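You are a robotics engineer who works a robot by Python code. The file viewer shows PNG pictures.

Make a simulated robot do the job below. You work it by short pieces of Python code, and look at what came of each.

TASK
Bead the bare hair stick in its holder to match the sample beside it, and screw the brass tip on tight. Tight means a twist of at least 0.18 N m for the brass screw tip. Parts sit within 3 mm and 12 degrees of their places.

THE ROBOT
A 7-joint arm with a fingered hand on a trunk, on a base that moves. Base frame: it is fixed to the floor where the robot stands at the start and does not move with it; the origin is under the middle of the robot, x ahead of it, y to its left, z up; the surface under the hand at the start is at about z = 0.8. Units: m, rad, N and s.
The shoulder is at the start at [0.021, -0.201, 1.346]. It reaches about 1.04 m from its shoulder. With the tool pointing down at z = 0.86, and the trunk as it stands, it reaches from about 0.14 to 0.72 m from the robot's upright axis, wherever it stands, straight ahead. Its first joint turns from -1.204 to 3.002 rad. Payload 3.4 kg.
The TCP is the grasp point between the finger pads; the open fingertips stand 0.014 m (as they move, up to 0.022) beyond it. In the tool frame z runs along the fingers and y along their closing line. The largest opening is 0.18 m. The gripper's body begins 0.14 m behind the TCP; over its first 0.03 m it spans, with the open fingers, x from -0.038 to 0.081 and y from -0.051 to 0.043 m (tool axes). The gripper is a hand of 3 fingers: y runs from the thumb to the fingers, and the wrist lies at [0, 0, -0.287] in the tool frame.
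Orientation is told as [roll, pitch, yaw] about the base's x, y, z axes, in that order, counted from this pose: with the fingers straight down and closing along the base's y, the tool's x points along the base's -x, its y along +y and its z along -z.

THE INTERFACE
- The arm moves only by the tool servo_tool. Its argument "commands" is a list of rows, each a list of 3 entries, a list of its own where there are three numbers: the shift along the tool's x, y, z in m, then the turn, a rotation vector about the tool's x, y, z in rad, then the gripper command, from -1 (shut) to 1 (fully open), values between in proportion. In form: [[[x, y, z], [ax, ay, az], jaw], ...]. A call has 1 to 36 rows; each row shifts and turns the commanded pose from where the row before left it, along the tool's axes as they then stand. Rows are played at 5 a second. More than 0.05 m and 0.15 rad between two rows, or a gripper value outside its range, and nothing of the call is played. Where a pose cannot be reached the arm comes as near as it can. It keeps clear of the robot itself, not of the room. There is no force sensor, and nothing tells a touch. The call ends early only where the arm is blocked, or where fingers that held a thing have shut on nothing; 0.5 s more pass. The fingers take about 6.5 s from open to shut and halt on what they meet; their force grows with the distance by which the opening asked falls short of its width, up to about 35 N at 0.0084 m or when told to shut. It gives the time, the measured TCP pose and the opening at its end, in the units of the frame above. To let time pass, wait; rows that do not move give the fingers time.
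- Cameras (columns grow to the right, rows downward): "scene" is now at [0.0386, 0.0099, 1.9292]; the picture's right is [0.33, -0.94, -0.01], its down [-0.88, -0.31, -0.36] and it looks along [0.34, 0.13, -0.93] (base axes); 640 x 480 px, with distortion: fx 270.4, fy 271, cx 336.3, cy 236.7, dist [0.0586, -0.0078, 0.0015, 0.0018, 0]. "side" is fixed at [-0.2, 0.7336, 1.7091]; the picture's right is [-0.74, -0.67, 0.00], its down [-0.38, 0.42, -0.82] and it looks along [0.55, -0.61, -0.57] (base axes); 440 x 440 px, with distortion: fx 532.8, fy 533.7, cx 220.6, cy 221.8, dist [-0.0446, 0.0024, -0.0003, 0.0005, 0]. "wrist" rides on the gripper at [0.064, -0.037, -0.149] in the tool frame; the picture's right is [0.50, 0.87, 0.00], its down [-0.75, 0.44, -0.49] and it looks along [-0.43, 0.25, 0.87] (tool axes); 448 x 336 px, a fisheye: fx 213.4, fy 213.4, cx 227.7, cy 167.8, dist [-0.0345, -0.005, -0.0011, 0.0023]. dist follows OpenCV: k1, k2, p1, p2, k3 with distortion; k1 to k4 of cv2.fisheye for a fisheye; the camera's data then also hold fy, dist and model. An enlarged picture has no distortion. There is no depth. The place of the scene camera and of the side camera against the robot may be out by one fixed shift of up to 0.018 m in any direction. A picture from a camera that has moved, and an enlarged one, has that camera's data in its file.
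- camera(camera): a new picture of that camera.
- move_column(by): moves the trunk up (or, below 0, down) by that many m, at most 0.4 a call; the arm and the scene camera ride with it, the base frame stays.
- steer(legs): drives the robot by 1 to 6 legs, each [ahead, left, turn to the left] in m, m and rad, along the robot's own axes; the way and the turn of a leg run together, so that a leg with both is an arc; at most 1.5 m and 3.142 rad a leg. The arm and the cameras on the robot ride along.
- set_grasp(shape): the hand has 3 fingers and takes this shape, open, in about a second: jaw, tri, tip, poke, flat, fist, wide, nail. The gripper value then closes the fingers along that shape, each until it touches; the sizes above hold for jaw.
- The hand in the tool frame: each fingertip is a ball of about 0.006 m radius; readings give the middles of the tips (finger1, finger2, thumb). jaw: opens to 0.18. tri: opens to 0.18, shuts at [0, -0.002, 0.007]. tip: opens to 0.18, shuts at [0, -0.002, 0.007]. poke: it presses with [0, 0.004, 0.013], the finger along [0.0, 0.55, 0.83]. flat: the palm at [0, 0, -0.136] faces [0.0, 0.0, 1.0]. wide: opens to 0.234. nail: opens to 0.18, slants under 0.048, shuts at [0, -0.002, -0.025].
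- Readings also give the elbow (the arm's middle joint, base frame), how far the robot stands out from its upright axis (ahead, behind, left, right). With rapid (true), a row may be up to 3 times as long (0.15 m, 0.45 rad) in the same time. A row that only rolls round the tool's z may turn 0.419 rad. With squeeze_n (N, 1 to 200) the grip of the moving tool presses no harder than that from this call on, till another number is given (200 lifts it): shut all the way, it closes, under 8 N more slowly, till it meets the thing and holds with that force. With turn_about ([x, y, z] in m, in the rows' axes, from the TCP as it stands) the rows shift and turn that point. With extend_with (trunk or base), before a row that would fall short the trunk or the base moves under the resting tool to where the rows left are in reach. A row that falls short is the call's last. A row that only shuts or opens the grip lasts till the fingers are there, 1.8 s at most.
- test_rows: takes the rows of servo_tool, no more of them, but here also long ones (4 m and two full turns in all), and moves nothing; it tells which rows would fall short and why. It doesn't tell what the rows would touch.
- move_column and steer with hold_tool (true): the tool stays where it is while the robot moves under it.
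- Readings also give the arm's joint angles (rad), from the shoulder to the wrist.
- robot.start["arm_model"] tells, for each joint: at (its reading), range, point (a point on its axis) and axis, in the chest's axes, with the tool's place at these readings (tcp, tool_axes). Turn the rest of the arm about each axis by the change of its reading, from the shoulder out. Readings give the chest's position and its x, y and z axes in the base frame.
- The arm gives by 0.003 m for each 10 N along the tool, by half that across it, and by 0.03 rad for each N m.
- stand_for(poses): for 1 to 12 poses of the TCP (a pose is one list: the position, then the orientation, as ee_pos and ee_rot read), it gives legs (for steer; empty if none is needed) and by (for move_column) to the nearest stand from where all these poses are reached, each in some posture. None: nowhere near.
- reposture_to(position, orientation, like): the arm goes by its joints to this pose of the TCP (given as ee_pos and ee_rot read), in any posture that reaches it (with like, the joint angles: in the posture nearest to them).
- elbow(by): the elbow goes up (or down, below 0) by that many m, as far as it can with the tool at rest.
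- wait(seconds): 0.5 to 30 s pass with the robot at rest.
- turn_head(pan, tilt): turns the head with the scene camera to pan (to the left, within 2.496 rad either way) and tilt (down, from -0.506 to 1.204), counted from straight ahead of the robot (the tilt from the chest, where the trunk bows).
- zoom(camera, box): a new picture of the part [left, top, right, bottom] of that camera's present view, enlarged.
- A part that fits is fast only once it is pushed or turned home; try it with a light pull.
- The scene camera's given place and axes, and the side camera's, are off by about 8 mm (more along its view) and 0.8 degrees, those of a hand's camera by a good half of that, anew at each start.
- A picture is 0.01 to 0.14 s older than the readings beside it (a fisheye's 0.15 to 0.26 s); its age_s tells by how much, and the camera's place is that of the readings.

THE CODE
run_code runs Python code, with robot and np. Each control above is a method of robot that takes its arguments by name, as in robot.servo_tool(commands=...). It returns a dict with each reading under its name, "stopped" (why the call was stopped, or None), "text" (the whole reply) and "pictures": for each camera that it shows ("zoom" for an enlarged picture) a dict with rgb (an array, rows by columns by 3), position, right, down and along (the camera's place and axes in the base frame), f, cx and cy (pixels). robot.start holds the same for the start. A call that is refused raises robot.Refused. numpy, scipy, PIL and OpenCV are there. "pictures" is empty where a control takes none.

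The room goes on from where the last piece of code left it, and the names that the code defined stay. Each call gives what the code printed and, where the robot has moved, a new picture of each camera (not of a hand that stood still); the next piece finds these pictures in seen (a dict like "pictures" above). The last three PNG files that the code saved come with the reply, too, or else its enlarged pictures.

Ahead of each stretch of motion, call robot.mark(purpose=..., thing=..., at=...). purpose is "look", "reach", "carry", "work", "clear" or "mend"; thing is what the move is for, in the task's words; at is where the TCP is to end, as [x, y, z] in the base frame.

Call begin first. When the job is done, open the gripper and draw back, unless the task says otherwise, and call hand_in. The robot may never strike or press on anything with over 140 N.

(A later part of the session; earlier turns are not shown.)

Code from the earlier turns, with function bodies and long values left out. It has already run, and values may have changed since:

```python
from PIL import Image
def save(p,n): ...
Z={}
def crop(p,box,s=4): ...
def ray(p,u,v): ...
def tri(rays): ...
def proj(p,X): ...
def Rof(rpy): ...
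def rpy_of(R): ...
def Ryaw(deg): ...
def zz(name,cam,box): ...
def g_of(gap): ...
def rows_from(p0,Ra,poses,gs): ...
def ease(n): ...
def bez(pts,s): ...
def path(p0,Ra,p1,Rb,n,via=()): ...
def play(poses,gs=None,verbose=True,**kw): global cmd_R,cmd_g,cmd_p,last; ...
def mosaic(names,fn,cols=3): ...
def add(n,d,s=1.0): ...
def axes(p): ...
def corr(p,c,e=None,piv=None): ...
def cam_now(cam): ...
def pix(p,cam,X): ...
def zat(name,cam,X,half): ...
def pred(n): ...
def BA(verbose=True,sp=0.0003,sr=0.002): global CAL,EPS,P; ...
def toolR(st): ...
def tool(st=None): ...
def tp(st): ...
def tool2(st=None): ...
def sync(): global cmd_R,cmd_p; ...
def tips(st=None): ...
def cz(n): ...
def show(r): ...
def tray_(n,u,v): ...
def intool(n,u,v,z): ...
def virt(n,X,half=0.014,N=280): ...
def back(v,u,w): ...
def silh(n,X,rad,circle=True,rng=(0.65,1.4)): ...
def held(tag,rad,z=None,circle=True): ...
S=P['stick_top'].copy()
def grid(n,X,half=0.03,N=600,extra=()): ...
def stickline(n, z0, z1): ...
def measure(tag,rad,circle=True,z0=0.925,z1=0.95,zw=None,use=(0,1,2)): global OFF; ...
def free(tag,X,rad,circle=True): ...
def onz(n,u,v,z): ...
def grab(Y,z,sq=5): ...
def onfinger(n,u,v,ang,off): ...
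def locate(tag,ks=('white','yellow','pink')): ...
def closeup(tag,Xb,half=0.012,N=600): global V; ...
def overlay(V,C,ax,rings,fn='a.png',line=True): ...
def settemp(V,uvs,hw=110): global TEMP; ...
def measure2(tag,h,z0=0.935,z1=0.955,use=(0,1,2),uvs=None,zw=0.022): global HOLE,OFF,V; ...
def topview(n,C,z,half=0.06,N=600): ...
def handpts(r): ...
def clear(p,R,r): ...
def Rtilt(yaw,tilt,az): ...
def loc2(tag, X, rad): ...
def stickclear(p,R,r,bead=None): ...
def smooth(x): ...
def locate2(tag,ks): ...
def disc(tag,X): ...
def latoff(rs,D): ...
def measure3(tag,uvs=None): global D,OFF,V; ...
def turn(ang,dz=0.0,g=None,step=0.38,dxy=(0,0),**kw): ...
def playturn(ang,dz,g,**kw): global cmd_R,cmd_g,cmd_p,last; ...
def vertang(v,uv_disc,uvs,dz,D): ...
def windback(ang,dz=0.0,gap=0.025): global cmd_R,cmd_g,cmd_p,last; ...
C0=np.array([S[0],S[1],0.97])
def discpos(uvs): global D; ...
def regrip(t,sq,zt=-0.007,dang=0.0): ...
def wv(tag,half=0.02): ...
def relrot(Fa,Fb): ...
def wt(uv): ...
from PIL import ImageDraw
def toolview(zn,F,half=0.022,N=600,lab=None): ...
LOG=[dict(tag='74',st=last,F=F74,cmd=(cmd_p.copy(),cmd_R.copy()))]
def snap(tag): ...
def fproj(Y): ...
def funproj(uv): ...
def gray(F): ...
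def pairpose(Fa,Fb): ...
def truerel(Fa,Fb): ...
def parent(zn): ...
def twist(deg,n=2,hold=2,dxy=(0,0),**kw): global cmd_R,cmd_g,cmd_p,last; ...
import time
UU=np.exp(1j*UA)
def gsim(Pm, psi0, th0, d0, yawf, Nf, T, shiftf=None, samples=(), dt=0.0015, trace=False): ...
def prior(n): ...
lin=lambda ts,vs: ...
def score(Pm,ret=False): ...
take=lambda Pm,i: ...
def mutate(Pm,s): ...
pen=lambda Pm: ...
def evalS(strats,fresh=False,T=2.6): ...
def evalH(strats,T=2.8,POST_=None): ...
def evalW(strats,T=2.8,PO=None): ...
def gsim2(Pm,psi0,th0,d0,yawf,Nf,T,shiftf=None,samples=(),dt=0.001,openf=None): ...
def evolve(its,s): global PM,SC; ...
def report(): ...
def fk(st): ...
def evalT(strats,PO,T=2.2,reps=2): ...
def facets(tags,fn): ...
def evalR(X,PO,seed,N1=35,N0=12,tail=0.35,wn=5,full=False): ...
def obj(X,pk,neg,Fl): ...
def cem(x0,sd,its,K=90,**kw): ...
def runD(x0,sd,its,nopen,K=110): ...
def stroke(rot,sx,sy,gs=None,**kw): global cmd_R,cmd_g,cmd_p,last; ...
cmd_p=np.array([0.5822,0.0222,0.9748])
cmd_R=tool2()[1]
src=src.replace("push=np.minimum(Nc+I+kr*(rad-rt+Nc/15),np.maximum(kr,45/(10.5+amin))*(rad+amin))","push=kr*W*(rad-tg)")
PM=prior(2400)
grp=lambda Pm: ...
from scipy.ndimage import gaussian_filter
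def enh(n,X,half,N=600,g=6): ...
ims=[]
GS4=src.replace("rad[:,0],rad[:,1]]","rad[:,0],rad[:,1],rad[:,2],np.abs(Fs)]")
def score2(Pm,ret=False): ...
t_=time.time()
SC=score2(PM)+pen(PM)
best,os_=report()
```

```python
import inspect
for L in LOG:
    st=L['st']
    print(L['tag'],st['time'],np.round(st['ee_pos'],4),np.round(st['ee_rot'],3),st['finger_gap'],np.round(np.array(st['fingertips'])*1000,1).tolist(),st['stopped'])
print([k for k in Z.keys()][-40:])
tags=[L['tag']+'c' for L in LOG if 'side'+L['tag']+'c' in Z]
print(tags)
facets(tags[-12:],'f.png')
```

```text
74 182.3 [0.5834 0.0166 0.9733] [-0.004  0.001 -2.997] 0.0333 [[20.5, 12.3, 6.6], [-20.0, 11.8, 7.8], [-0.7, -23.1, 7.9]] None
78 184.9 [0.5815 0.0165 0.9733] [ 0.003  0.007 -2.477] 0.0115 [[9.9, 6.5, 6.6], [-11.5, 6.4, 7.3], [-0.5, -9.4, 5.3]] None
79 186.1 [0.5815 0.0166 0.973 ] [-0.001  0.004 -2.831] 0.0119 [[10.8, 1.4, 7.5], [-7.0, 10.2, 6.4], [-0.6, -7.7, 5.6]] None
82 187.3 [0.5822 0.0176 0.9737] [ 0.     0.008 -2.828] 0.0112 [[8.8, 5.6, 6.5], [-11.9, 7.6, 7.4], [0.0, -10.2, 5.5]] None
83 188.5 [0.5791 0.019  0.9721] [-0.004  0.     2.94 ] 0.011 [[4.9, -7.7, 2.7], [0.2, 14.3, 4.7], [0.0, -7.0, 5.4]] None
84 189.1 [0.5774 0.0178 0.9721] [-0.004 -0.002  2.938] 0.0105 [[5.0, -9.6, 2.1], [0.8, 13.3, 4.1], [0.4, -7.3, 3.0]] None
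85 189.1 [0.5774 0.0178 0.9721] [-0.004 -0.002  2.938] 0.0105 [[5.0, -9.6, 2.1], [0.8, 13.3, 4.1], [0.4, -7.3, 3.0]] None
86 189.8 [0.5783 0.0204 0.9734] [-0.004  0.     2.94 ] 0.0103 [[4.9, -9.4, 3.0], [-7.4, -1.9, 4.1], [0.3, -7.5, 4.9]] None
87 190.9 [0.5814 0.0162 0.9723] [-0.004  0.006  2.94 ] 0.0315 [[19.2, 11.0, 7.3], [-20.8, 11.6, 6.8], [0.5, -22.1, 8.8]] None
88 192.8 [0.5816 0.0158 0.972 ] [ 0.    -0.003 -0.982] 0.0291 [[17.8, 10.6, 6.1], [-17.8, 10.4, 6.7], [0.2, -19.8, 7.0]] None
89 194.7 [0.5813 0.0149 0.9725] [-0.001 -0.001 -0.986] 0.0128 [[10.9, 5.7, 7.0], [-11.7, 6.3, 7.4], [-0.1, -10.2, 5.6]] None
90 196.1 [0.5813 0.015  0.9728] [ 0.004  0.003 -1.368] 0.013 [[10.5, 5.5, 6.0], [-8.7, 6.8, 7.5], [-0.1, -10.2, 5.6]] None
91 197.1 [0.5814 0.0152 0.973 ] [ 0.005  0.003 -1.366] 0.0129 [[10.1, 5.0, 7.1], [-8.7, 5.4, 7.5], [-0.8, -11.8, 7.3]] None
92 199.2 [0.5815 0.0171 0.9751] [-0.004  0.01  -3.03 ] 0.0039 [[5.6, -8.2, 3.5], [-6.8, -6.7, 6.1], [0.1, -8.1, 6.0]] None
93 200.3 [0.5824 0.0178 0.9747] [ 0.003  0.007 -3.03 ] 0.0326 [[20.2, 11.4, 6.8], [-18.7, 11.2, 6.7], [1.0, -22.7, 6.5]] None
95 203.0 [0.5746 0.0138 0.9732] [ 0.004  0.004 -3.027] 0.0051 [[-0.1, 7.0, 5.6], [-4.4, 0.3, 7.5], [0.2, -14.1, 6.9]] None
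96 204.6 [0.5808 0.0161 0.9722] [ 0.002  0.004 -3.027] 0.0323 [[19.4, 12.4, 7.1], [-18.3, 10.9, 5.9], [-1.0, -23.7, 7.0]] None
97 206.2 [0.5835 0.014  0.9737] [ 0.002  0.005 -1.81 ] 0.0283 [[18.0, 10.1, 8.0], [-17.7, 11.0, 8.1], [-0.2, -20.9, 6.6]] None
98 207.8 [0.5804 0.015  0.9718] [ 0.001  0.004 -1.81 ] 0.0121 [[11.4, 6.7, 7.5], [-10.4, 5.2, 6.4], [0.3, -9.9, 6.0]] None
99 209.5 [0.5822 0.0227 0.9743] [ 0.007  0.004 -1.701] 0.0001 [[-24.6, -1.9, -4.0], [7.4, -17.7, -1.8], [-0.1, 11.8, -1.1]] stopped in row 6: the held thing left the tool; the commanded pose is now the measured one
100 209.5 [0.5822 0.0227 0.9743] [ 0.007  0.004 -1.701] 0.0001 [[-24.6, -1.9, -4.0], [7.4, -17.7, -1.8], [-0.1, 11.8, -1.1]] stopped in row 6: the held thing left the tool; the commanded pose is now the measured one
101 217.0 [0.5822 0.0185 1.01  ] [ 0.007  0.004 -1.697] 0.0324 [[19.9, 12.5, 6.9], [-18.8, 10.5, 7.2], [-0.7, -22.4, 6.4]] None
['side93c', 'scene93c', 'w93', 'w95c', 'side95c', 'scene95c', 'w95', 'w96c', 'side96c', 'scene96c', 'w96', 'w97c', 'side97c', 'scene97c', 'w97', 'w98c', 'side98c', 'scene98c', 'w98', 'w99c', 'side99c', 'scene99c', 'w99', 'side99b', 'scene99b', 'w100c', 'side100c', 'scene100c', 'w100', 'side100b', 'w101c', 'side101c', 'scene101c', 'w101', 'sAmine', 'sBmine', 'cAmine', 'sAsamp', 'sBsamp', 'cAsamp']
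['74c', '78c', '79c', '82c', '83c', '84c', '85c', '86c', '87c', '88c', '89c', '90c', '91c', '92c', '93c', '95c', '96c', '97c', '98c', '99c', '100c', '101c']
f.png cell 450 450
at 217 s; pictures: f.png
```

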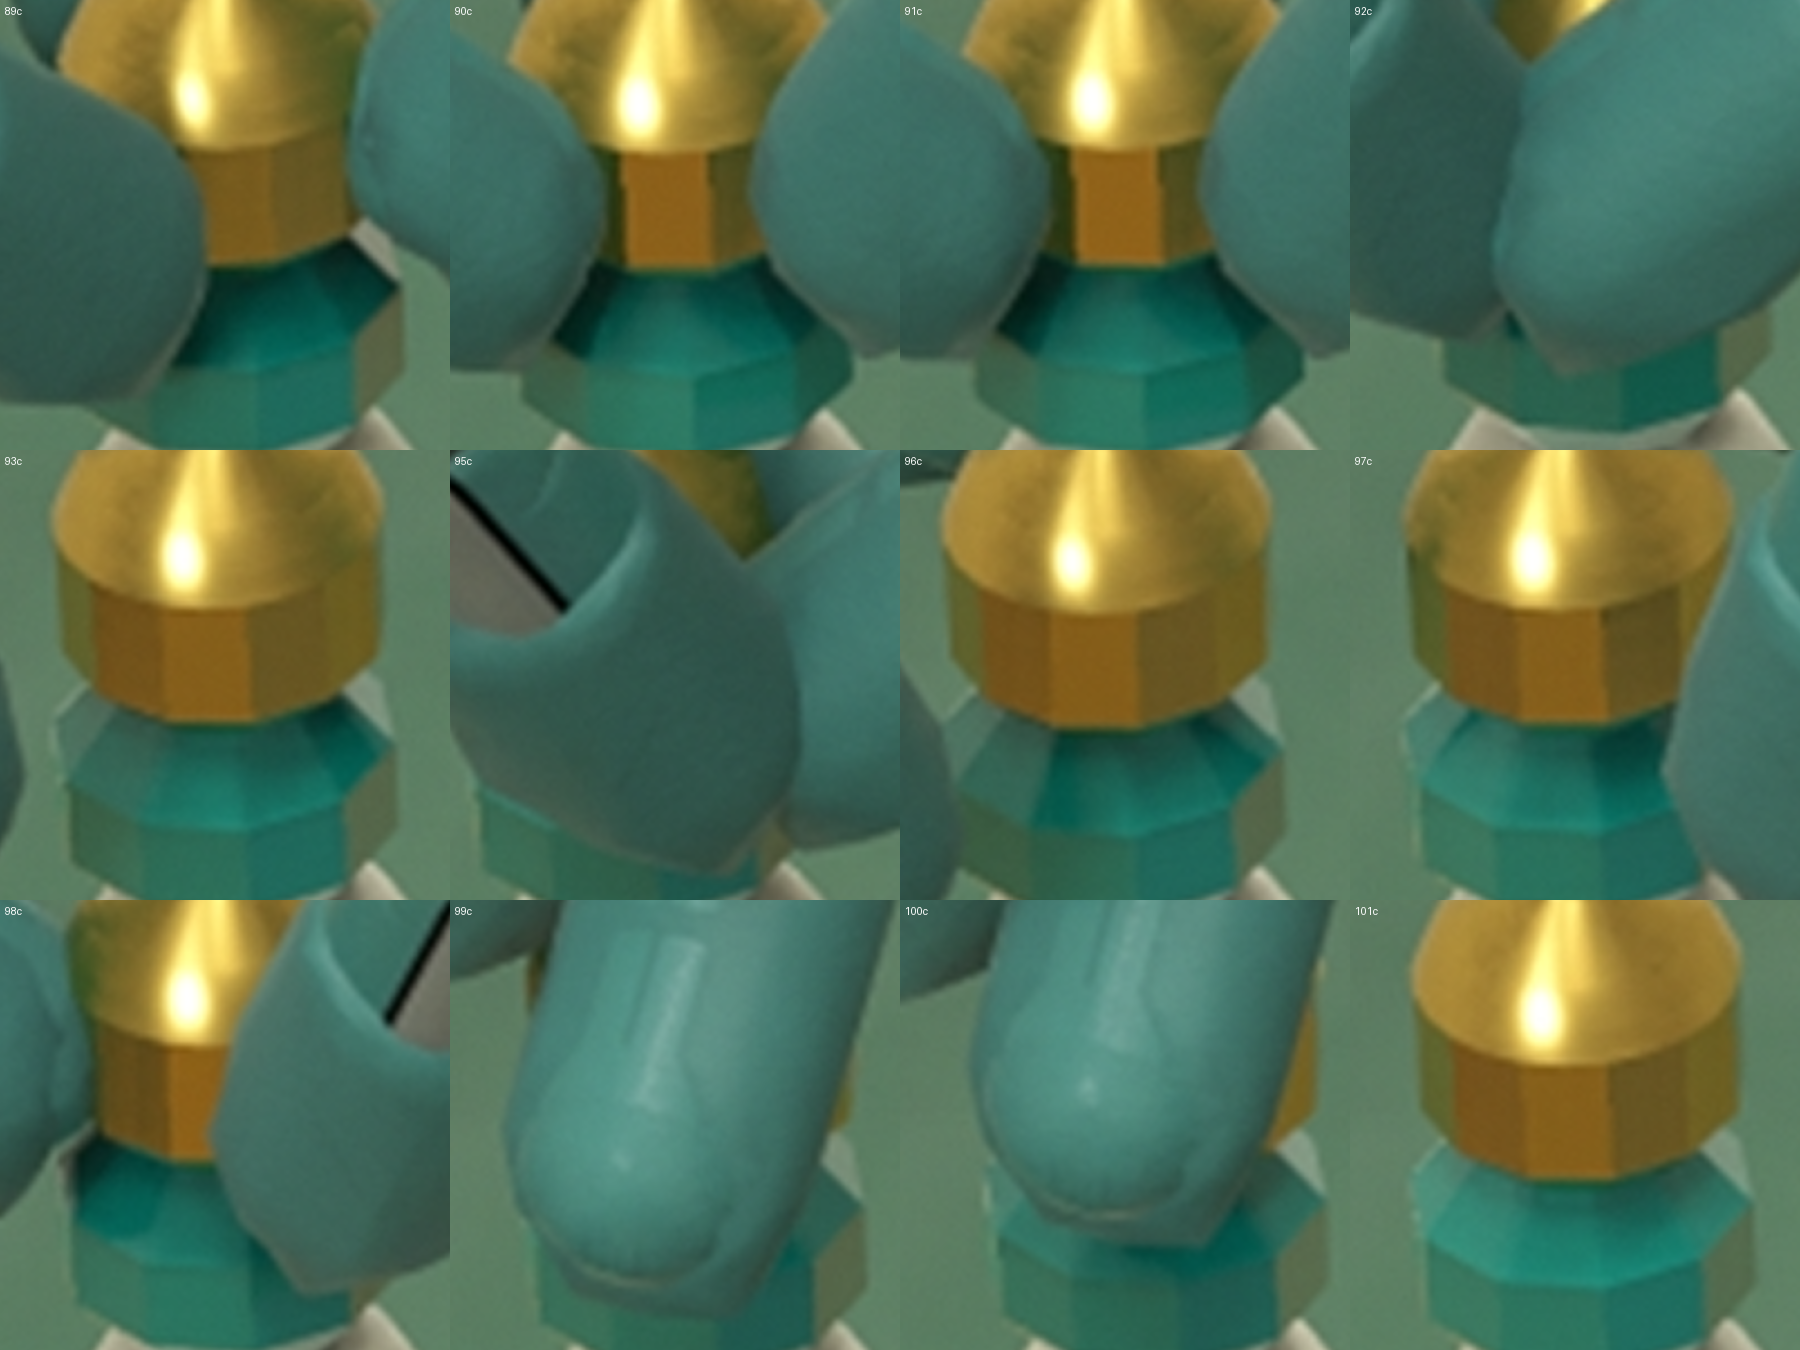

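```python
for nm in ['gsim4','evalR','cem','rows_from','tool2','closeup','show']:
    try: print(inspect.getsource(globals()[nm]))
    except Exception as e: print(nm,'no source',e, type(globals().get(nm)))
print(type(PM), type(SC), type(best))
if isinstance(PM,dict):
    for k,v in PM.items(): 
        v=np.asarray(v); print(k,v.shape,np.round(np.percentile(v[best] if v.ndim else v,[5,25,50,75,95]),4))
print(np.asarray(SC).shape, np.asarray(best).shape)
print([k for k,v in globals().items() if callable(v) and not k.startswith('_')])
```

```text
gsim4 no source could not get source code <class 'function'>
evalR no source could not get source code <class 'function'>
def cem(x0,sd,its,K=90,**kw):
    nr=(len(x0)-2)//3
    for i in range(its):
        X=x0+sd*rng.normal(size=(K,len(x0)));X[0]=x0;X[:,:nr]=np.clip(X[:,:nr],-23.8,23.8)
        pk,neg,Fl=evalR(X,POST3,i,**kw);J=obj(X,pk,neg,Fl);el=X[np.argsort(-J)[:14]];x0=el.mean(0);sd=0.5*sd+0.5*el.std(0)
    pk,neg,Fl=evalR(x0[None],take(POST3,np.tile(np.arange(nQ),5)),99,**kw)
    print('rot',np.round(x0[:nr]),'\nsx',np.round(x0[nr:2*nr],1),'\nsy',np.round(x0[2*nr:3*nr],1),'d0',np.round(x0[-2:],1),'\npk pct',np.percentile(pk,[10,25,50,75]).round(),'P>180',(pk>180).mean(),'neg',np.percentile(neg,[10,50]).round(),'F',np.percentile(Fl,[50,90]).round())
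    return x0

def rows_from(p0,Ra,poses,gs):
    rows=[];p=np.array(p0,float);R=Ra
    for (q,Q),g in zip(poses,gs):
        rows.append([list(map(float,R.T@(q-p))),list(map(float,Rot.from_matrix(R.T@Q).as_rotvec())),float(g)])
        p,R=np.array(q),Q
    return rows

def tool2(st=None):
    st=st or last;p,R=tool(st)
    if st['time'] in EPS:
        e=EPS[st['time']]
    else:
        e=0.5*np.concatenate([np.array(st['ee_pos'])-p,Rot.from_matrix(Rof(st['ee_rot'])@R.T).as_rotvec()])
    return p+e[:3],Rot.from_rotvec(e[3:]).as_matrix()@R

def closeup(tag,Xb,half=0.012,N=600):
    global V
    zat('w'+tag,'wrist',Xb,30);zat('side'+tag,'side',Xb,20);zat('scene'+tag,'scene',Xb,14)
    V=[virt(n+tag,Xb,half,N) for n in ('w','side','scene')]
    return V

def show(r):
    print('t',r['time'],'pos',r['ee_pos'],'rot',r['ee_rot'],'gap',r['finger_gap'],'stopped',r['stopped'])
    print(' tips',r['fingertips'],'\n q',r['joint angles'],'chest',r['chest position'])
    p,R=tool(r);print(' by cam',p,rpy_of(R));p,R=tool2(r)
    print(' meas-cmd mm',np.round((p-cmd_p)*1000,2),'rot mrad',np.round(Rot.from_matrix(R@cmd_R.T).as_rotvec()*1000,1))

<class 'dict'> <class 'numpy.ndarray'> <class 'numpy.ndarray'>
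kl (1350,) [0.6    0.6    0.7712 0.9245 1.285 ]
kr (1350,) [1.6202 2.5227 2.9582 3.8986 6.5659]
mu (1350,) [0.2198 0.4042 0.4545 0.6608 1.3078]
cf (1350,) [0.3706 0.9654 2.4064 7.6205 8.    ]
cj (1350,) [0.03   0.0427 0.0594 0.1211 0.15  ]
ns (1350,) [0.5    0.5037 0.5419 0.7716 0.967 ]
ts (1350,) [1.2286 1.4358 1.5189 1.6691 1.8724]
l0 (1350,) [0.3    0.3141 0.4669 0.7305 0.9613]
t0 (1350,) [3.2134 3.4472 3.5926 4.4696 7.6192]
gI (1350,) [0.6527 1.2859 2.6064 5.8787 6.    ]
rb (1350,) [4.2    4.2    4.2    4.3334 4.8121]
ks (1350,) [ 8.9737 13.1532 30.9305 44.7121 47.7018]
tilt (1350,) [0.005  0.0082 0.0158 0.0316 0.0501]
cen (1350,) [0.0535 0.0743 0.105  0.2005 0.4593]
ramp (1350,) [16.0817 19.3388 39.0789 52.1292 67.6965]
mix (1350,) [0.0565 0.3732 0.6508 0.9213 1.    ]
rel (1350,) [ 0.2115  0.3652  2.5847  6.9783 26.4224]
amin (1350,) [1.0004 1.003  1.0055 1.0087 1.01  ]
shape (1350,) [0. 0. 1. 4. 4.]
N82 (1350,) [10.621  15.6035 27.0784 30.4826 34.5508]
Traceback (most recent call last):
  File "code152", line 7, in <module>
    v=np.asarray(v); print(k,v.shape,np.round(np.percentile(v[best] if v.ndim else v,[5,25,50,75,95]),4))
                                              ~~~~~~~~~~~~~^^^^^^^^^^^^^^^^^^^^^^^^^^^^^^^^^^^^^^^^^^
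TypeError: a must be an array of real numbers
at 217 s; pictures: none, as the robot has not moved
```

```python
S3=np.array([S[0],S[1],0.9728])
for L in LOG:
    st=L['st'];cp,cR=L['cmd']
    p=np.array(st['ee_pos'])
    print(L['tag'],st['time'],'cmd-S tool',np.round(cR.T@(cp-S3)*1000,1),'meas-S tool',np.round(cR.T@(p-S3)*1000,1),'yaw',round(np.degrees(st['ee_rot'][2])))
ims=[toolview('w'+L['tag'],L['F']).resize((400,400)) for L in LOG if L['tag'] not in('84','99')]
mosaic(ims,'m.png',5)
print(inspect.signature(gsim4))
```

```text
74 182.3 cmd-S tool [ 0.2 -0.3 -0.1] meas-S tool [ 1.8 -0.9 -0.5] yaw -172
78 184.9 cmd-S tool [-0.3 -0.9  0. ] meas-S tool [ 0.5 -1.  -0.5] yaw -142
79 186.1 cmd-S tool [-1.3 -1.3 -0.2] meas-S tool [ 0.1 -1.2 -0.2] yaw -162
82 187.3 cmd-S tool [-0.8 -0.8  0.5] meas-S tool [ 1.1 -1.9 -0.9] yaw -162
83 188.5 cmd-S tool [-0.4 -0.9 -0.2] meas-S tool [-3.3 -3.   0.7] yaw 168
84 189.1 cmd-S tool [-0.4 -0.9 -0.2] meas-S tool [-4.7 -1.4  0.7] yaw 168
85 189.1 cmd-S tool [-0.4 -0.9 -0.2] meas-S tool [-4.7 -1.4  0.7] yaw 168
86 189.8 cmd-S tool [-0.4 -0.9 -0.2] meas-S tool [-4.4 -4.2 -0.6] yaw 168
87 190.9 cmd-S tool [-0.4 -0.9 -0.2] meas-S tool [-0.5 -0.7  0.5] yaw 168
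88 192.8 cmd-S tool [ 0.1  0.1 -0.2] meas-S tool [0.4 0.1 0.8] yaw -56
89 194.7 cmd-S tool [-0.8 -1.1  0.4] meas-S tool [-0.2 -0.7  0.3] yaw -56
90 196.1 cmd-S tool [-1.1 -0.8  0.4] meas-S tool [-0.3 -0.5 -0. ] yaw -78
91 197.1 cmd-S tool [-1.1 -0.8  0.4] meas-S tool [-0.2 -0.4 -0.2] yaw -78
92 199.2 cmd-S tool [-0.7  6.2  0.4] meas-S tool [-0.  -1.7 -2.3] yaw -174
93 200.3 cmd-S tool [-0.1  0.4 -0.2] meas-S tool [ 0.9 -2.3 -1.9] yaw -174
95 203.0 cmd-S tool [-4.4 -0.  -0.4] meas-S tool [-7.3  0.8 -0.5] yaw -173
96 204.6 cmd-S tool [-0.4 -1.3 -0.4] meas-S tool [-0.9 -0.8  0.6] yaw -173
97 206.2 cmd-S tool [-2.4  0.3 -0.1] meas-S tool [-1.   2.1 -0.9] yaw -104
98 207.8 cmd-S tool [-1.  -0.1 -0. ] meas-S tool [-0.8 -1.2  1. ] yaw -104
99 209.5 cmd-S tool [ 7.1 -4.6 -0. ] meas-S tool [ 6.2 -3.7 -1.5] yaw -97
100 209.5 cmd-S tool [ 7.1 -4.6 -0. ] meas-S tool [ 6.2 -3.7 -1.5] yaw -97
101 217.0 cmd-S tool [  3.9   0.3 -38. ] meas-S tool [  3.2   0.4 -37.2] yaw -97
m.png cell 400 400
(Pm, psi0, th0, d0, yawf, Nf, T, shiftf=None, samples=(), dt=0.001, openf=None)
at 217 s; pictures: m.png
```

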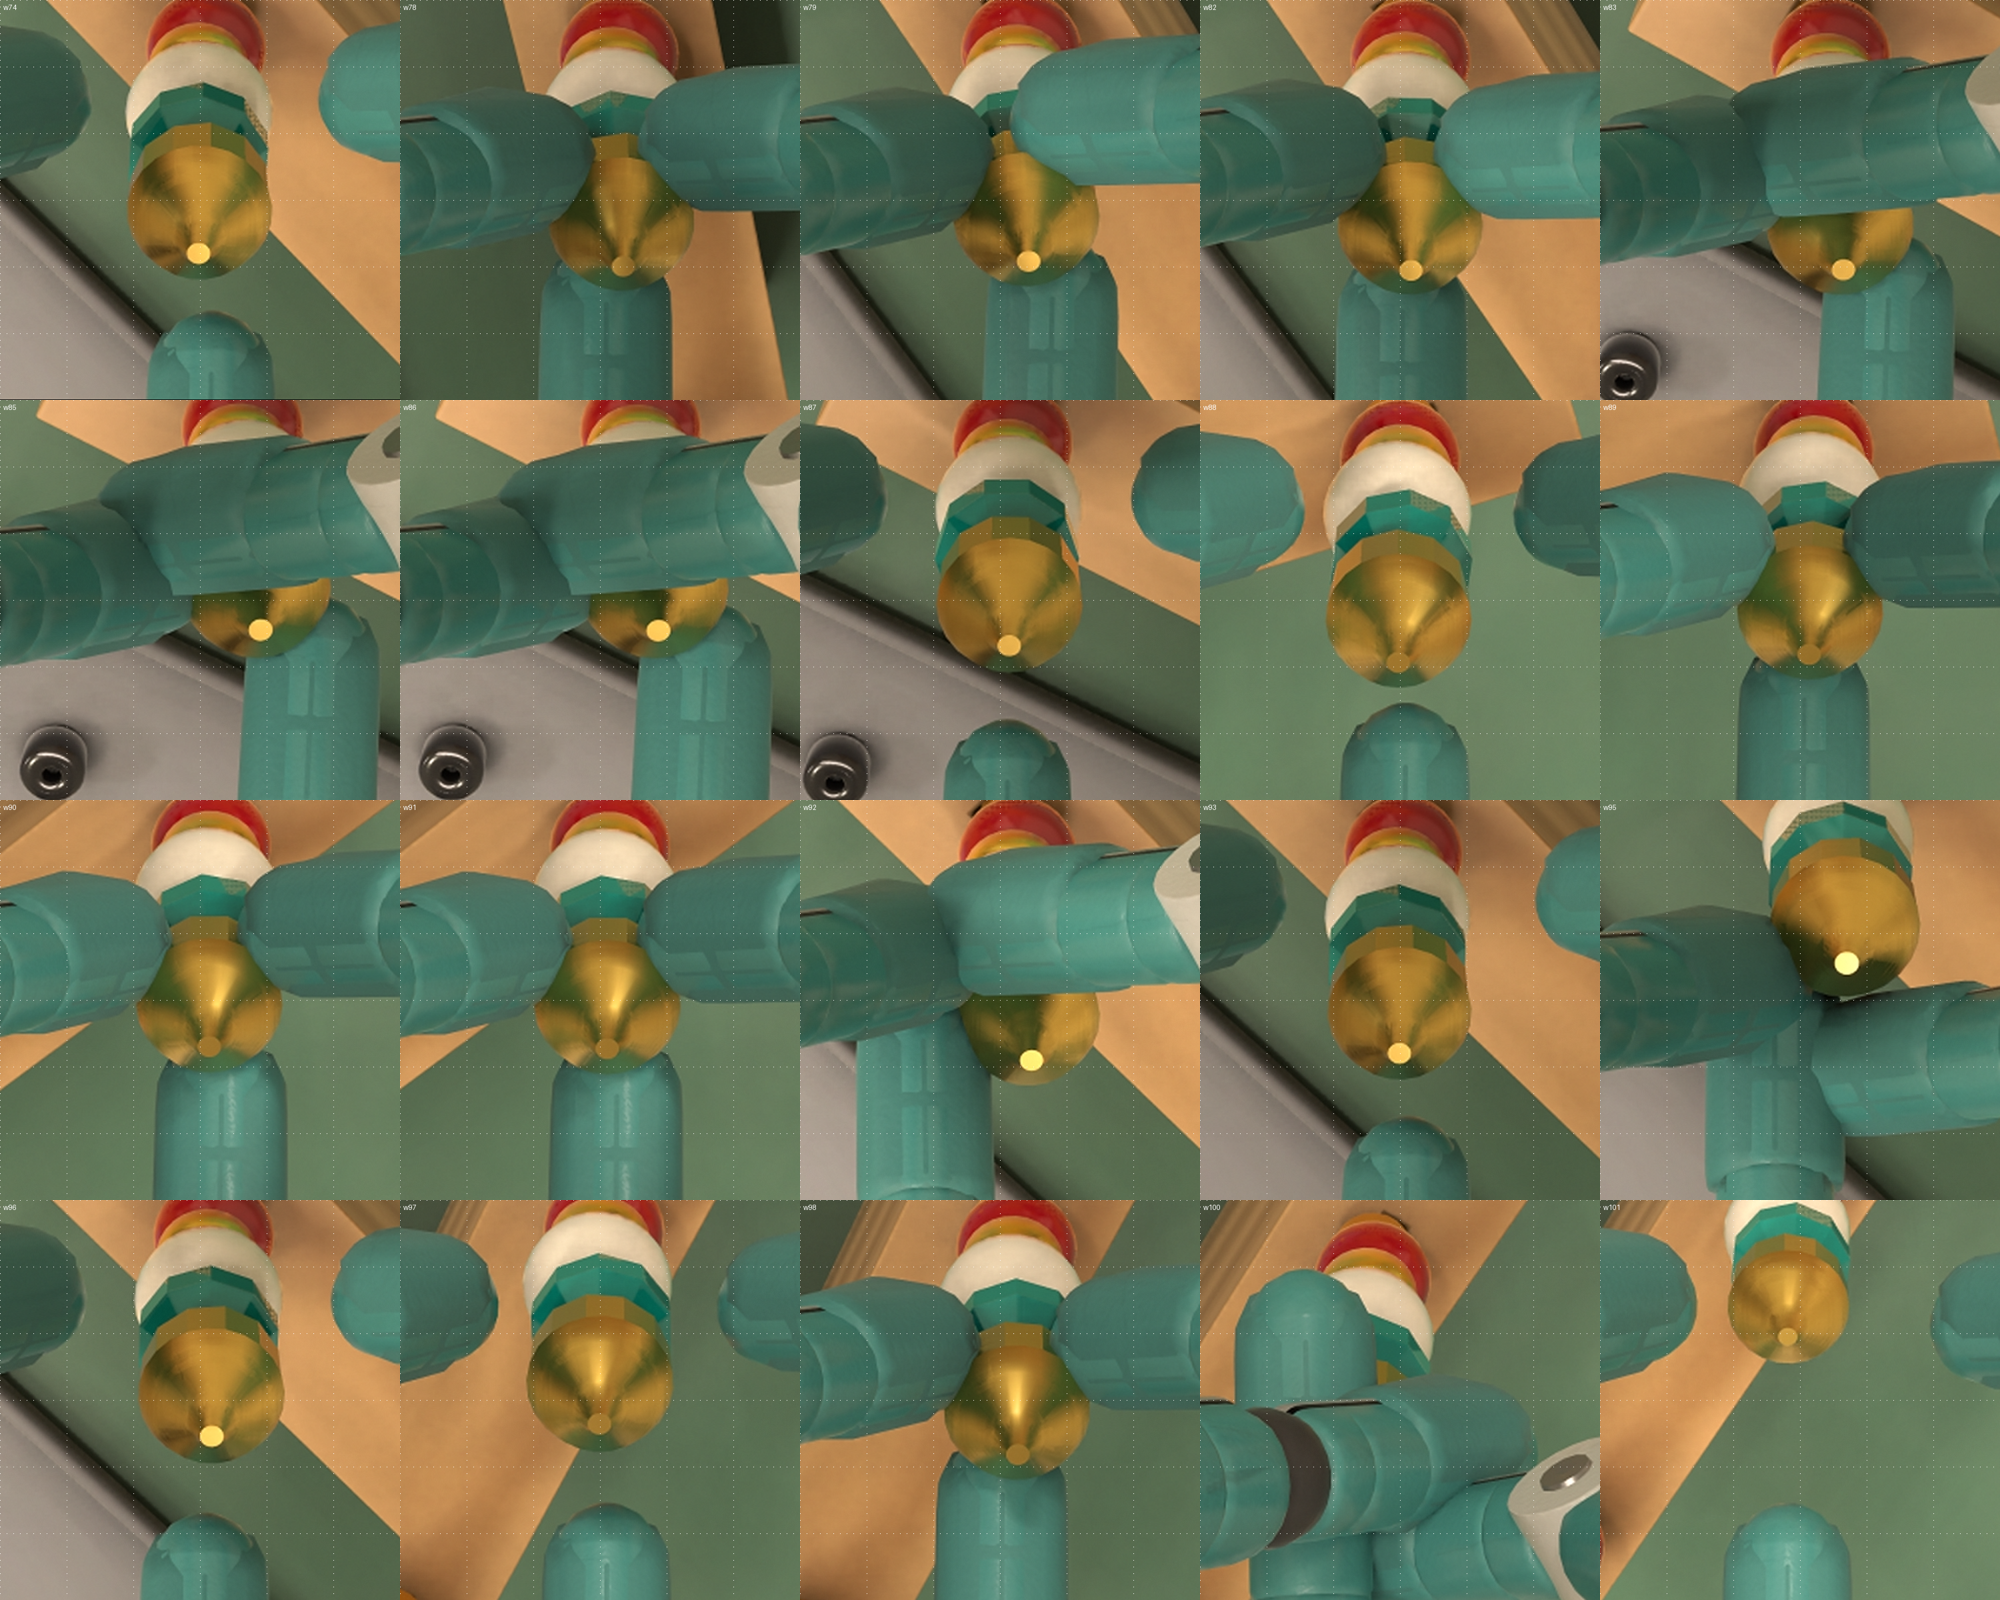

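```python
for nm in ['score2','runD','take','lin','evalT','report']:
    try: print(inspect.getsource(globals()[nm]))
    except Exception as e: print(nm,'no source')
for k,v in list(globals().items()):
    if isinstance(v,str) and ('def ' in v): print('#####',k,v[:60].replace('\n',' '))
print(UU, np.percentile(SC,[0,5,25,50,75,100]), len(best), np.round(SC[best],1)[:50])
```

```text
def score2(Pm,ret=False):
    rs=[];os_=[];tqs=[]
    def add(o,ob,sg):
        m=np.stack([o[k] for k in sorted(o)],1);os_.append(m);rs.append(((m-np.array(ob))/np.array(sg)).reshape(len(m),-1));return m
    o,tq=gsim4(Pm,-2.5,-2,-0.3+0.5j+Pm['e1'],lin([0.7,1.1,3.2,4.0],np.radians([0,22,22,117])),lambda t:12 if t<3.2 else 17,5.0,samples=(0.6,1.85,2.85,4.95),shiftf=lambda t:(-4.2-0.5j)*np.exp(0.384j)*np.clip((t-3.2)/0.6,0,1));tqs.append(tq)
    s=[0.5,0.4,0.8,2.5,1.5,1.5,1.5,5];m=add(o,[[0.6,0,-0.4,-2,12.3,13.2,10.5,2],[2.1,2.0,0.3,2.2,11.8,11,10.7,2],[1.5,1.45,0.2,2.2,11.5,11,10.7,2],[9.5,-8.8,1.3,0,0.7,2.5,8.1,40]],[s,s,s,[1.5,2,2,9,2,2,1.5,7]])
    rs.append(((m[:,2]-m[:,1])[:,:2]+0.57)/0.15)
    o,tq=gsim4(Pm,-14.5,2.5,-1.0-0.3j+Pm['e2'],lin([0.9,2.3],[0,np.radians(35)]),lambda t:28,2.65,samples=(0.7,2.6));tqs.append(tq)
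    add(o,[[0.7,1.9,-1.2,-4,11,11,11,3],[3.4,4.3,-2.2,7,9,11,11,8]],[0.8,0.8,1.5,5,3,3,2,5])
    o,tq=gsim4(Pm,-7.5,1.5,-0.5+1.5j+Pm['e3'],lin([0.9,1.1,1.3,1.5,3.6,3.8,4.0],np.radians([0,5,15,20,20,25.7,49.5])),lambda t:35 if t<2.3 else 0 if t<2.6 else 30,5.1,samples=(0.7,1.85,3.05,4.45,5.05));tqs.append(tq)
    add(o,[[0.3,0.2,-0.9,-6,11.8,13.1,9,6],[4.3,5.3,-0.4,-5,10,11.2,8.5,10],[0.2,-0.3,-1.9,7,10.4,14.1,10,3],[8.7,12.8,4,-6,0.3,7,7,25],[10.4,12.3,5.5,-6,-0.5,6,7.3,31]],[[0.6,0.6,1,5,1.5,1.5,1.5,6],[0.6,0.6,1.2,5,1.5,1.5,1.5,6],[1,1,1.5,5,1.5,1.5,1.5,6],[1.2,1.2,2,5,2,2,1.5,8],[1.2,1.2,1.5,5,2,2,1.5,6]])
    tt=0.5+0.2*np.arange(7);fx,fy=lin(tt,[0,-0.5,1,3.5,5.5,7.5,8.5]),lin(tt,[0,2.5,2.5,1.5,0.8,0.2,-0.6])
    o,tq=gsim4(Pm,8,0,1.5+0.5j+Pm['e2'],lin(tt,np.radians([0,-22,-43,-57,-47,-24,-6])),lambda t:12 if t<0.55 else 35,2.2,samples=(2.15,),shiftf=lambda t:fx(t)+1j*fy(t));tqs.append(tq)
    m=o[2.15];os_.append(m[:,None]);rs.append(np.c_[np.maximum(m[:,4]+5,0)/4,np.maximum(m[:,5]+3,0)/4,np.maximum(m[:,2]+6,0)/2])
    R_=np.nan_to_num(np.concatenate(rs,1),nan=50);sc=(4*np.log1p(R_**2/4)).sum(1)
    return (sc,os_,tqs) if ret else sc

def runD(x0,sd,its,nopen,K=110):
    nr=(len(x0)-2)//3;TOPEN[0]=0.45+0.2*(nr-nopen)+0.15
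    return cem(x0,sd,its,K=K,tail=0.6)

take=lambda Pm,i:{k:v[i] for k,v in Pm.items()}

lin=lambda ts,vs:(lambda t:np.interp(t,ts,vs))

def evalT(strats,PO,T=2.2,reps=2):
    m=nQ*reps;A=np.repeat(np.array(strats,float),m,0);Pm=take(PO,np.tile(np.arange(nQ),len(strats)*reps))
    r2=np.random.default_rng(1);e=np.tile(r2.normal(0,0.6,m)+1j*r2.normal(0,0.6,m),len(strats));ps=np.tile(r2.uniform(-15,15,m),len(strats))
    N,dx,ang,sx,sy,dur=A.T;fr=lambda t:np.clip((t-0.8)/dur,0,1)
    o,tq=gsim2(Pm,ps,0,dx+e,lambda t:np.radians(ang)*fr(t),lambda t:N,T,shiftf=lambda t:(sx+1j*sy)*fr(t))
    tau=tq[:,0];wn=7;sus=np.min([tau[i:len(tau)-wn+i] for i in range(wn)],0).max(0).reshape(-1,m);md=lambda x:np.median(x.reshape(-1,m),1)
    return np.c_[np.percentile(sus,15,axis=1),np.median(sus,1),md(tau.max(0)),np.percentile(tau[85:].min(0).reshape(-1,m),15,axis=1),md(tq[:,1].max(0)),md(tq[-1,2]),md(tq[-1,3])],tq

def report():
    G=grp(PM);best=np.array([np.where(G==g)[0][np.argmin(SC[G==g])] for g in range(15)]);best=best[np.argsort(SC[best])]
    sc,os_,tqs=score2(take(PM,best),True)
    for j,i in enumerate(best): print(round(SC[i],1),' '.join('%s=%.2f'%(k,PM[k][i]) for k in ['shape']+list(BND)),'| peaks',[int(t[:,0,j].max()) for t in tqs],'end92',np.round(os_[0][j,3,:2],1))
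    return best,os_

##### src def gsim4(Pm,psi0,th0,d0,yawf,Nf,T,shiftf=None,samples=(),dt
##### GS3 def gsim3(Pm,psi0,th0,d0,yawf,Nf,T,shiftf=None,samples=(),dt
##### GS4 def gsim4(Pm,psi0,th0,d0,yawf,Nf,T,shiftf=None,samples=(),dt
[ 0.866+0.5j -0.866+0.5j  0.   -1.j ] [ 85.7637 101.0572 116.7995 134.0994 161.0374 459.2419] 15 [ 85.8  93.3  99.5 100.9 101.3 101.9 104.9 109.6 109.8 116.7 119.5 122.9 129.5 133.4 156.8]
at 217 s; pictures: none, as the robot has not moved
```

```python
import time
B=best[:12];reps=4;m=len(B)*reps
r2=np.random.default_rng(3);e0=r2.normal(0,0.5,m)+1j*r2.normal(0,0.5,m);ps0=r2.uniform(-15,15,m)
sc,os_,tqs=score2(take(PM,B),True)
def sus(tau,wn=5): return np.min([tau[i:len(tau)-wn+i] for i in range(wn)],0).max(0)
for nm,t in zip(['spin92','slow28','79/83','iris'],tqs): print(nm,sus(t[:,0]).round())
print('mu',PM['mu'][B].round(2),'cf',PM['cf'][B].round(1),'ns',PM['ns'][B].round(2),'shape',PM['shape'][B])
ref=np.tile(sus(tqs[0][:,0]),reps)
def evalSpin(strats,T=2.0,dur=1.4):
    A=np.repeat(np.array(strats,float),m,0);Pm=take(PM,np.tile(B,len(strats)*reps));e=np.tile(e0,len(strats));ps=np.tile(ps0,len(strats))
    N0,N,ox,oy=A.T
    yawf=lambda t:2.07*np.clip(t-0.6,0,dur)
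    o,tq=gsim4(Pm,ps,0,e,yawf,lambda t:N0 if t<0.65 else N,T,shiftf=lambda t:(ox+1j*oy)*np.exp(1j*yawf(t))*np.clip((t-0.6)/0.4,0,1))
    pk=sus(tq[:,0]).reshape(-1,m);ng=tq[50:,0].min(0).reshape(-1,m);F=tq[:,1].max(0).reshape(-1,m);tp=tq[:,0].argmax(0).reshape(-1,m)*0.015-0.6
    for s,p,n_,f_,t_ in zip(strats,pk,ng,F,tp): print(s,'pk',np.percentile(p,[15,50,85]).round(),'ratio',np.percentile(p/ref,[15,50]).round(2),'P',(p>180).mean().round(2),'neg',np.percentile(n_,[15,50]).round(),'F',np.percentile(f_,[50,85]).round(),'tp',np.percentile(t_,[25,50,75]).round(2))
    return tq
t0=time.time()
tq=evalSpin([(12,N,ox,oy) for N in (17,24,30,40) for ox,oy in [(0,0),(-2,0),(2,0),(0,2),(0,-2),(-2,2),(2,2)]])
print(time.time()-t0)
```

```text
spin92 [103.  96. 138.  51. 154. 170. 103. 117.  90.  86. 152. 110.]
slow28 [58. 73. 55. 25. 54. 27. 39. 24. 34. 13. 42. 30.]
79/83 [29. 50. 30. 23. 22. 49. 47. 22. 19. 27. 38. 11.]
iris [165. 258. 169.  61. 164. 204. 292. 302. 175. 185. 153. 186.]
mu [0.18 0.4  0.35 0.24 0.41 0.48 0.42 0.89 0.41 0.45 1.27 1.4 ] cf [4.5 8.  8.  8.  8.  2.5 1.9 1.  7.2 2.4 1.  0.4] ns [1.12 0.9  0.73 0.51 0.76 0.78 0.88 0.5  0.61 0.53 0.5  0.5 ] shape [0 0 1 4 1 1 0 0 4 4 1 0]
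(12, 17, 0, 0) pk [ 99. 128. 158.] ratio [0.91 1.05] P 0.02 neg [-8.  0.] F [14. 17.] tp [1.14 1.28 1.38]
(12, 17, -2, 0) pk [ 86. 114. 146.] ratio [0.82 1.  ] P 0.0 neg [-7.  0.] F [17. 20.] tp [1.2  1.27 1.4 ]
(12, 17, 2, 0) pk [ 78.  99. 126.] ratio [0.7  0.92] P 0.0 neg [-8.  0.] F [14. 17.] tp [1.05 1.26 1.35]
(12, 17, 0, 2) pk [102. 131. 163.] ratio [0.89 1.17] P 0.08 neg [-7.  0.] F [17. 21.] tp [1.15 1.3  1.4 ]
(12, 17, 0, -2) pk [ 90. 104. 142.] ratio [0.78 0.96] P 0.0 neg [-9.  0.] F [11. 14.] tp [1.21 1.35 1.4 ]
(12, 17, -2, 2) pk [ 88. 113. 135.] ratio [0.85 0.97] P 0.0 neg [-7.  0.] F [21. 25.] tp [1.03 1.25 1.37]
(12, 17, 2, 2) pk [ 90. 110. 145.] ratio [0.79 1.01] P 0.02 neg [-8.  0.] F [17. 21.] tp [1.18 1.29 1.4 ]
(12, 24, 0, 0) pk [ 80. 100. 154.] ratio [0.72 0.92] P 0.02 neg [-17.  -1.] F [20. 26.] tp [0.75 1.26 1.38]
(12, 24, -2, 0) pk [ 75. 101. 138.] ratio [0.73 0.9 ] P 0.02 neg [-12.   0.] F [19. 28.] tp [0.81 1.22 1.31]
(12, 24, 2, 0) pk [ 71.  95. 126.] ratio [0.68 0.83] P 0.02 neg [-14.  -2.] F [22. 27.] tp [0.42 0.73 1.3 ]
(12, 24, 0, 2) pk [ 85. 115. 163.] ratio [0.82 1.05] P 0.1 neg [-16.   0.] F [24. 31.] tp [0.79 1.26 1.36]
(12, 24, 0, -2) pk [ 73.  85. 146.] ratio [0.61 0.83] P 0.0 neg [-27.  -2.] F [17. 25.] tp [0.43 1.11 1.35]
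(12, 24, -2, 2) pk [ 79. 108. 153.] ratio [0.78 1.01] P 0.02 neg [-14.   0.] F [25. 32.] tp [0.75 1.15 1.29]
(12, 24, 2, 2) pk [ 78. 104. 157.] ratio [0.75 0.92] P 0.06 neg [-17.  -0.] F [24. 31.] tp [0.58 1.14 1.32]
(12, 30, 0, 0) pk [ 60.  95. 137.] ratio [0.57 0.85] P 0.02 neg [-75. -26.] F [29. 42.] tp [0.45 1.12 1.3 ]
(12, 30, -2, 0) pk [ 56.  79. 136.] ratio [0.55 0.82] P 0.0 neg [-126.  -15.] F [27. 41.] tp [0.46 0.61 1.27]
(12, 30, 2, 0) pk [ 62.  81. 124.] ratio [0.6  0.79] P 0.02 neg [-60. -17.] F [35. 49.] tp [0.43 1.13 1.29]
(12, 30, 0, 2) pk [ 62.  90. 140.] ratio [0.63 0.89] P 0.0 neg [-70. -14.] F [30. 45.] tp [0.46 1.08 1.25]
(12, 30, 0, -2) pk [ 60.  76. 115.] ratio [0.53 0.74] P 0.02 neg [-93. -29.] F [29. 39.] tp [0.45 0.61 1.35]
(12, 30, -2, 2) pk [ 56.  90. 138.] ratio [0.58 0.9 ] P 0.0 neg [-113.  -18.] F [31. 43.] tp [0.46 0.73 1.23]
(12, 30, 2, 2) pk [ 63.  85. 149.] ratio [0.61 0.87] P 0.02 neg [-50.  -8.] F [33. 53.] tp [0.43 0.9  1.31]
(12, 40, 0, 0) pk [ 42.  65. 105.] ratio [0.38 0.63] P 0.0 neg [-185. -102.] F [44. 57.] tp [0.42 0.54 1.23]
(12, 40, -2, 0) pk [36. 53. 96.] ratio [0.3  0.58] P 0.0 neg [-250. -129.] F [39. 46.] tp [0.4  0.49 0.61]
(12, 40, 2, 0) pk [ 52.  74. 115.] ratio [0.47 0.71] P 0.0 neg [-149.  -77.] F [48. 65.] tp [0.42 0.7  1.25]
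(12, 40, 0, 2) pk [ 43.  68. 115.] ratio [0.42 0.7 ] P 0.0 neg [-178. -101.] F [44. 54.] tp [0.42 0.51 1.24]
(12, 40, 0, -2) pk [40. 63. 98.] ratio [0.37 0.61] P 0.0 neg [-202.  -96.] F [43. 56.] tp [0.42 0.46 0.63]
(12, 40, -2, 2) pk [ 39.  61. 102.] ratio [0.34 0.6 ] P 0.0 neg [-221. -119.] F [40. 47.] tp [0.42 0.48 0.7 ]
(12, 40, 2, 2) pk [ 50.  77. 116.] ratio [0.49 0.76] P 0.04 neg [-138.  -81.] F [51. 66.] tp [0.42 0.88 1.34]
1.8061420917510986
at 217 s; pictures: none, as the robot has not moved
```

```python
GS5=GS4.replace('def gsim4','def gsim5').replace("N=np.asarray(Nf(t));N=(N[:,None] if N.ndim else N)*ns","N=np.asarray(Nf(t));N=(N[:,None] if N.ndim else N)").replace("fm=mix*fn[:,:2].mean(1,keepdims=True)+(1-mix)*fn[:,2:];tg=np.maximum(tg-np.clip(gI*(Nc-fm),-rel,ramp)*dt,-20);tg=np.where(Nc<0.1,12.5,tg)","tg=tg+np.clip(ap+0.1+rb-Nc-tg,-14*dt,14*dt)")
exec(GS5)
m5=60;r5=np.random.default_rng(5);U_=lambda a,b:r5.uniform(a,b,m5)
PH=take(PM,r5.choice(B,m5))
PH.update(kl=U_(1.6,2.8),kr=U_(7,14),mu=U_(0.6,1.3),cf=np.exp(U_(np.log(1.2),np.log(6))),ts=U_(1,1.6),rb=U_(4.4,5.2),l0=U_(0.4,1.2),t0=U_(3,7),ks=U_(12,45),tilt=U_(0,0.03),cj=U_(0.05,0.15))
PF=take(PM,np.tile(B,5))
e5=r5.normal(0,0.5,m5)+1j*r5.normal(0,0.5,m5);ps5=U_(-15,15)
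def evalP(strats,P,ang=120,rate=2.07,verbose=True):
    A=np.repeat(np.array(strats,float),m5,0);Pm=take(P,np.tile(np.arange(m5),len(strats)));e=np.tile(e5,len(strats));ps=np.tile(ps5,len(strats))
    D,ox,oy=A.T;dur=np.radians(ang)/rate
    yawf=lambda t:rate*np.clip(t-0.4,0,dur)
    o,tq=gsim5(Pm,ps,0,e,yawf,lambda t:D if t<dur+1.2 else D*0-3,dur+2.0,shiftf=lambda t:(ox+1j*oy)*np.exp(1j*yawf(t))*np.clip((t-0.4)/0.4,0,1),dt=0.0007)
    pk=sus(tq[:,0],8).reshape(-1,m5);ng=tq[60:,0].min(0).reshape(-1,m5);F=tq[:,1].max(0).reshape(-1,m5);l1=tq[:,2].max(0).reshape(-1,m5);l2=tq[:,3].max(0).reshape(-1,m5)
    for s,p,n_,f_,a_,b_ in zip(strats,pk,ng,F,l1,l2): print(s,'pk',np.percentile(p,[15,50,85]).round(),'P',(p>180).mean().round(2),'neg',np.percentile(n_,[15,50]).round(),'F',np.percentile(f_,[50,85]).round(),'lat',np.median(a_).round(1),np.median(b_).round(1))
    return tq
st_=[(D,ox,oy) for D in (2,3,4,5,6) for ox,oy in [(0,0),(0,2),(1.5,2),(-1.5,2),(0,4)]]
print('physical');tq=evalP(st_,PH)
print('fitted');tq2=evalP(st_,PF)
```

```text
physical
(2, 0, 0) pk [187. 218. 258.] P 0.92 neg [-0. -0.] F [ 7. 10.] lat 5.3 6.2
(2, 0, 2) pk [193. 233. 283.] P 0.92 neg [-0. -0.] F [15. 19.] lat 6.2 4.3
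(2, 1.5, 2) pk [193. 233. 275.] P 0.95 neg [-0.  0.] F [14. 17.] lat 4.1 5.4
(2, -1.5, 2) pk [190. 210. 249.] P 0.92 neg [-3. -0.] F [18. 21.] lat 7.8 3.2
(2, 0, 4) pk [204. 243. 286.] P 0.98 neg [-2.  0.] F [24. 27.] lat 7.1 2.9
(3, 0, 0) pk [231. 272. 314.] P 1.0 neg [-3. -0.] F [10. 13.] lat 6.7 8.0
(3, 0, 2) pk [256. 290. 342.] P 1.0 neg [-4. -0.] F [19. 23.] lat 7.5 6.6
(3, 1.5, 2) pk [234. 285. 348.] P 1.0 neg [-4. -0.] F [16. 21.] lat 6.0 7.4
(3, -1.5, 2) pk [229. 255. 293.] P 1.0 neg [-5. -1.] F [20. 25.] lat 9.3 4.9
(3, 0, 4) pk [261. 290. 323.] P 1.0 neg [-7.  0.] F [27. 32.] lat 8.6 5.1
(4, 0, 0) pk [247. 289. 338.] P 1.0 neg [-9. -0.] F [13. 16.] lat 7.8 9.1
(4, 0, 2) pk [269. 312. 349.] P 1.0 neg [-10.  -0.] F [21. 25.] lat 8.3 8.3
(4, 1.5, 2) pk [258. 302. 361.] P 1.0 neg [-14.  -1.] F [19. 23.] lat 7.1 8.6
(4, -1.5, 2) pk [244. 271. 309.] P 1.0 neg [-11.  -1.] F [22. 25.] lat 9.9 7.2
(4, 0, 4) pk [271. 308. 345.] P 1.0 neg [-18.  -0.] F [28. 33.] lat 9.1 7.2
(5, 0, 0) pk [249. 296. 339.] P 1.0 neg [-20.  -0.] F [15. 18.] lat 8.5 10.1
(5, 0, 2) pk [267. 312. 351.] P 1.0 neg [-21.  -0.] F [23. 26.] lat 8.9 9.4
(5, 1.5, 2) pk [259. 300. 359.] P 1.0 neg [-21.  -2.] F [22. 26.] lat 8.1 9.6
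(5, -1.5, 2) pk [233. 280. 311.] P 1.0 neg [-22.  -2.] F [23. 27.] lat 10.0 8.8
(5, 0, 4) pk [266. 310. 343.] P 1.0 neg [-25.  -1.] F [30. 34.] lat 9.4 8.6
(6, 0, 0) pk [237. 281. 319.] P 0.95 neg [-32.  -0.] F [18. 22.] lat 9.2 10.9
(6, 0, 2) pk [244. 292. 346.] P 0.95 neg [-31.  -3.] F [25. 29.] lat 9.4 10.5
(6, 1.5, 2) pk [242. 304. 345.] P 0.97 neg [-31.  -2.] F [25. 30.] lat 8.6 10.6
(6, -1.5, 2) pk [223. 269. 299.] P 0.95 neg [-32.  -2.] F [25. 28.] lat 10.3 10.1
(6, 0, 4) pk [252. 297. 343.] P 0.97 neg [-34. -11.] F [32. 35.] lat 9.7 9.9
fitted
(2, 0, 0) pk [ 51.  70. 100.] P 0.0 neg [-0.  0.] F [4. 7.] lat 5.1 5.2
(2, 0, 2) pk [ 55.  79. 117.] P 0.0 neg [-0.  0.] F [ 9. 12.] lat 4.8 3.6
(2, 1.5, 2) pk [ 53.  75. 104.] P 0.0 neg [-0.  0.] F [ 8. 11.] lat 3.1 5.2
(2, -1.5, 2) pk [ 54.  79. 104.] P 0.0 neg [-2. -0.] F [11. 13.] lat 7.8 2.4
(2, 0, 4) pk [ 59.  92. 124.] P 0.0 neg [-1.  1.] F [14. 17.] lat 4.7 2.6
(3, 0, 0) pk [ 69.  99. 115.] P 0.0 neg [-0.  0.] F [6. 8.] lat 6.7 7.4
(3, 0, 2) pk [ 76. 110. 143.] P 0.0 neg [-1.  0.] F [11. 15.] lat 7.0 6.2
(3, 1.5, 2) pk [ 72.  97. 133.] P 0.0 neg [-3.  0.] F [ 9. 13.] lat 5.0 7.3
(3, -1.5, 2) pk [ 75. 105. 126.] P 0.0 neg [-1. -0.] F [13. 16.] lat 9.6 4.1
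(3, 0, 4) pk [ 80. 110. 148.] P 0.0 neg [-3.  1.] F [16. 20.] lat 7.2 4.4
(4, 0, 0) pk [ 79. 107. 136.] P 0.0 neg [-5.  0.] F [ 9. 11.] lat 7.9 9.5
(4, 0, 2) pk [ 87. 122. 157.] P 0.0 neg [-5. -0.] F [13. 17.] lat 8.4 8.2
(4, 1.5, 2) pk [ 80. 110. 150.] P 0.0 neg [-9. -1.] F [12. 15.] lat 6.6 8.8
(4, -1.5, 2) pk [ 85. 111. 135.] P 0.0 neg [-4. -0.] F [16. 19.] lat 10.9 6.3
(4, 0, 4) pk [ 95. 133. 156.] P 0.05 neg [-6.  0.] F [18. 22.] lat 8.9 6.8
(5, 0, 0) pk [ 85. 124. 155.] P 0.0 neg [-8. -0.] F [11. 14.] lat 8.9 11.1
(5, 0, 2) pk [ 92. 128. 162.] P 0.03 neg [-10.  -1.] F [15. 19.] lat 9.5 9.7
(5, 1.5, 2) pk [ 84. 106. 160.] P 0.05 neg [-16.  -7.] F [14. 17.] lat 7.9 9.9
(5, -1.5, 2) pk [ 92. 120. 146.] P 0.02 neg [-9. -0.] F [18. 22.] lat 11.8 8.3
(5, 0, 4) pk [104. 141. 168.] P 0.07 neg [-12.  -0.] F [20. 25.] lat 10.1 8.5
(6, 0, 0) pk [ 93. 140. 164.] P 0.03 neg [-18.  -0.] F [14. 18.] lat 9.6 12.2
(6, 0, 2) pk [103. 151. 171.] P 0.08 neg [-16.  -2.] F [19. 24.] lat 10.4 11.1
(6, 1.5, 2) pk [ 91. 121. 171.] P 0.07 neg [-25. -11.] F [17. 21.] lat 8.8 10.7
(6, -1.5, 2) pk [ 86. 129. 150.] P 0.0 neg [-15.  -0.] F [20. 26.] lat 12.1 10.0
(6, 0, 4) pk [111. 152. 177.] P 0.1 neg [-16.  -1.] F [24. 29.] lat 11.5 9.8
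at 217 s; pictures: none, as the robot has not moved
```

```python
sync()
pG=np.array([S[0],S[1],0.9724]);RG=Ryaw(-57)
robot.mark(purpose='reach',thing='brass screw tip',at=[float(x) for x in pG])
P_=path(cmd_p,cmd_R,pG,RG,9,via=[pG+[0,0,0.02]])
print(np.round([np.linalg.norm(r[1]) for r in rows_from(cmd_p,cmd_R,P_,[0]*9)],3))
play(P_,[g_of(0.032)]*5+[g_of(0.026)]*4,squeeze_n=200)
mosaic(snap('102'),'m.png',3)
```

```text
[0.021 0.061 0.094 0.115 0.122 0.115 0.094 0.061 0.021]
t 219.2 pos [0.5838, 0.0165, 0.9728] rot [-0.001, -0.002, -0.998] gap 0.0253 stopped None
 tips [[0.017, 0.0102, 0.0071], [-0.0173, 0.0104, 0.007], [-0.0003, -0.0192, 0.0082]] 
 q [1.281, 0.316, -1.407, 1.628, 1.288, -1.66, 0.703] chest [0.0049, -0.0035, 1.3448]
 by cam [0.5821 0.0162 0.9721] [-0.0016 -0.0041 -0.9977]
 meas-cmd mm [1.22 0.92 0.05] rot mrad [-3.2 -0.6 -3. ]
m.png cell 600 600
at 219 s; pictures: scene, wrist, side, m.png
```

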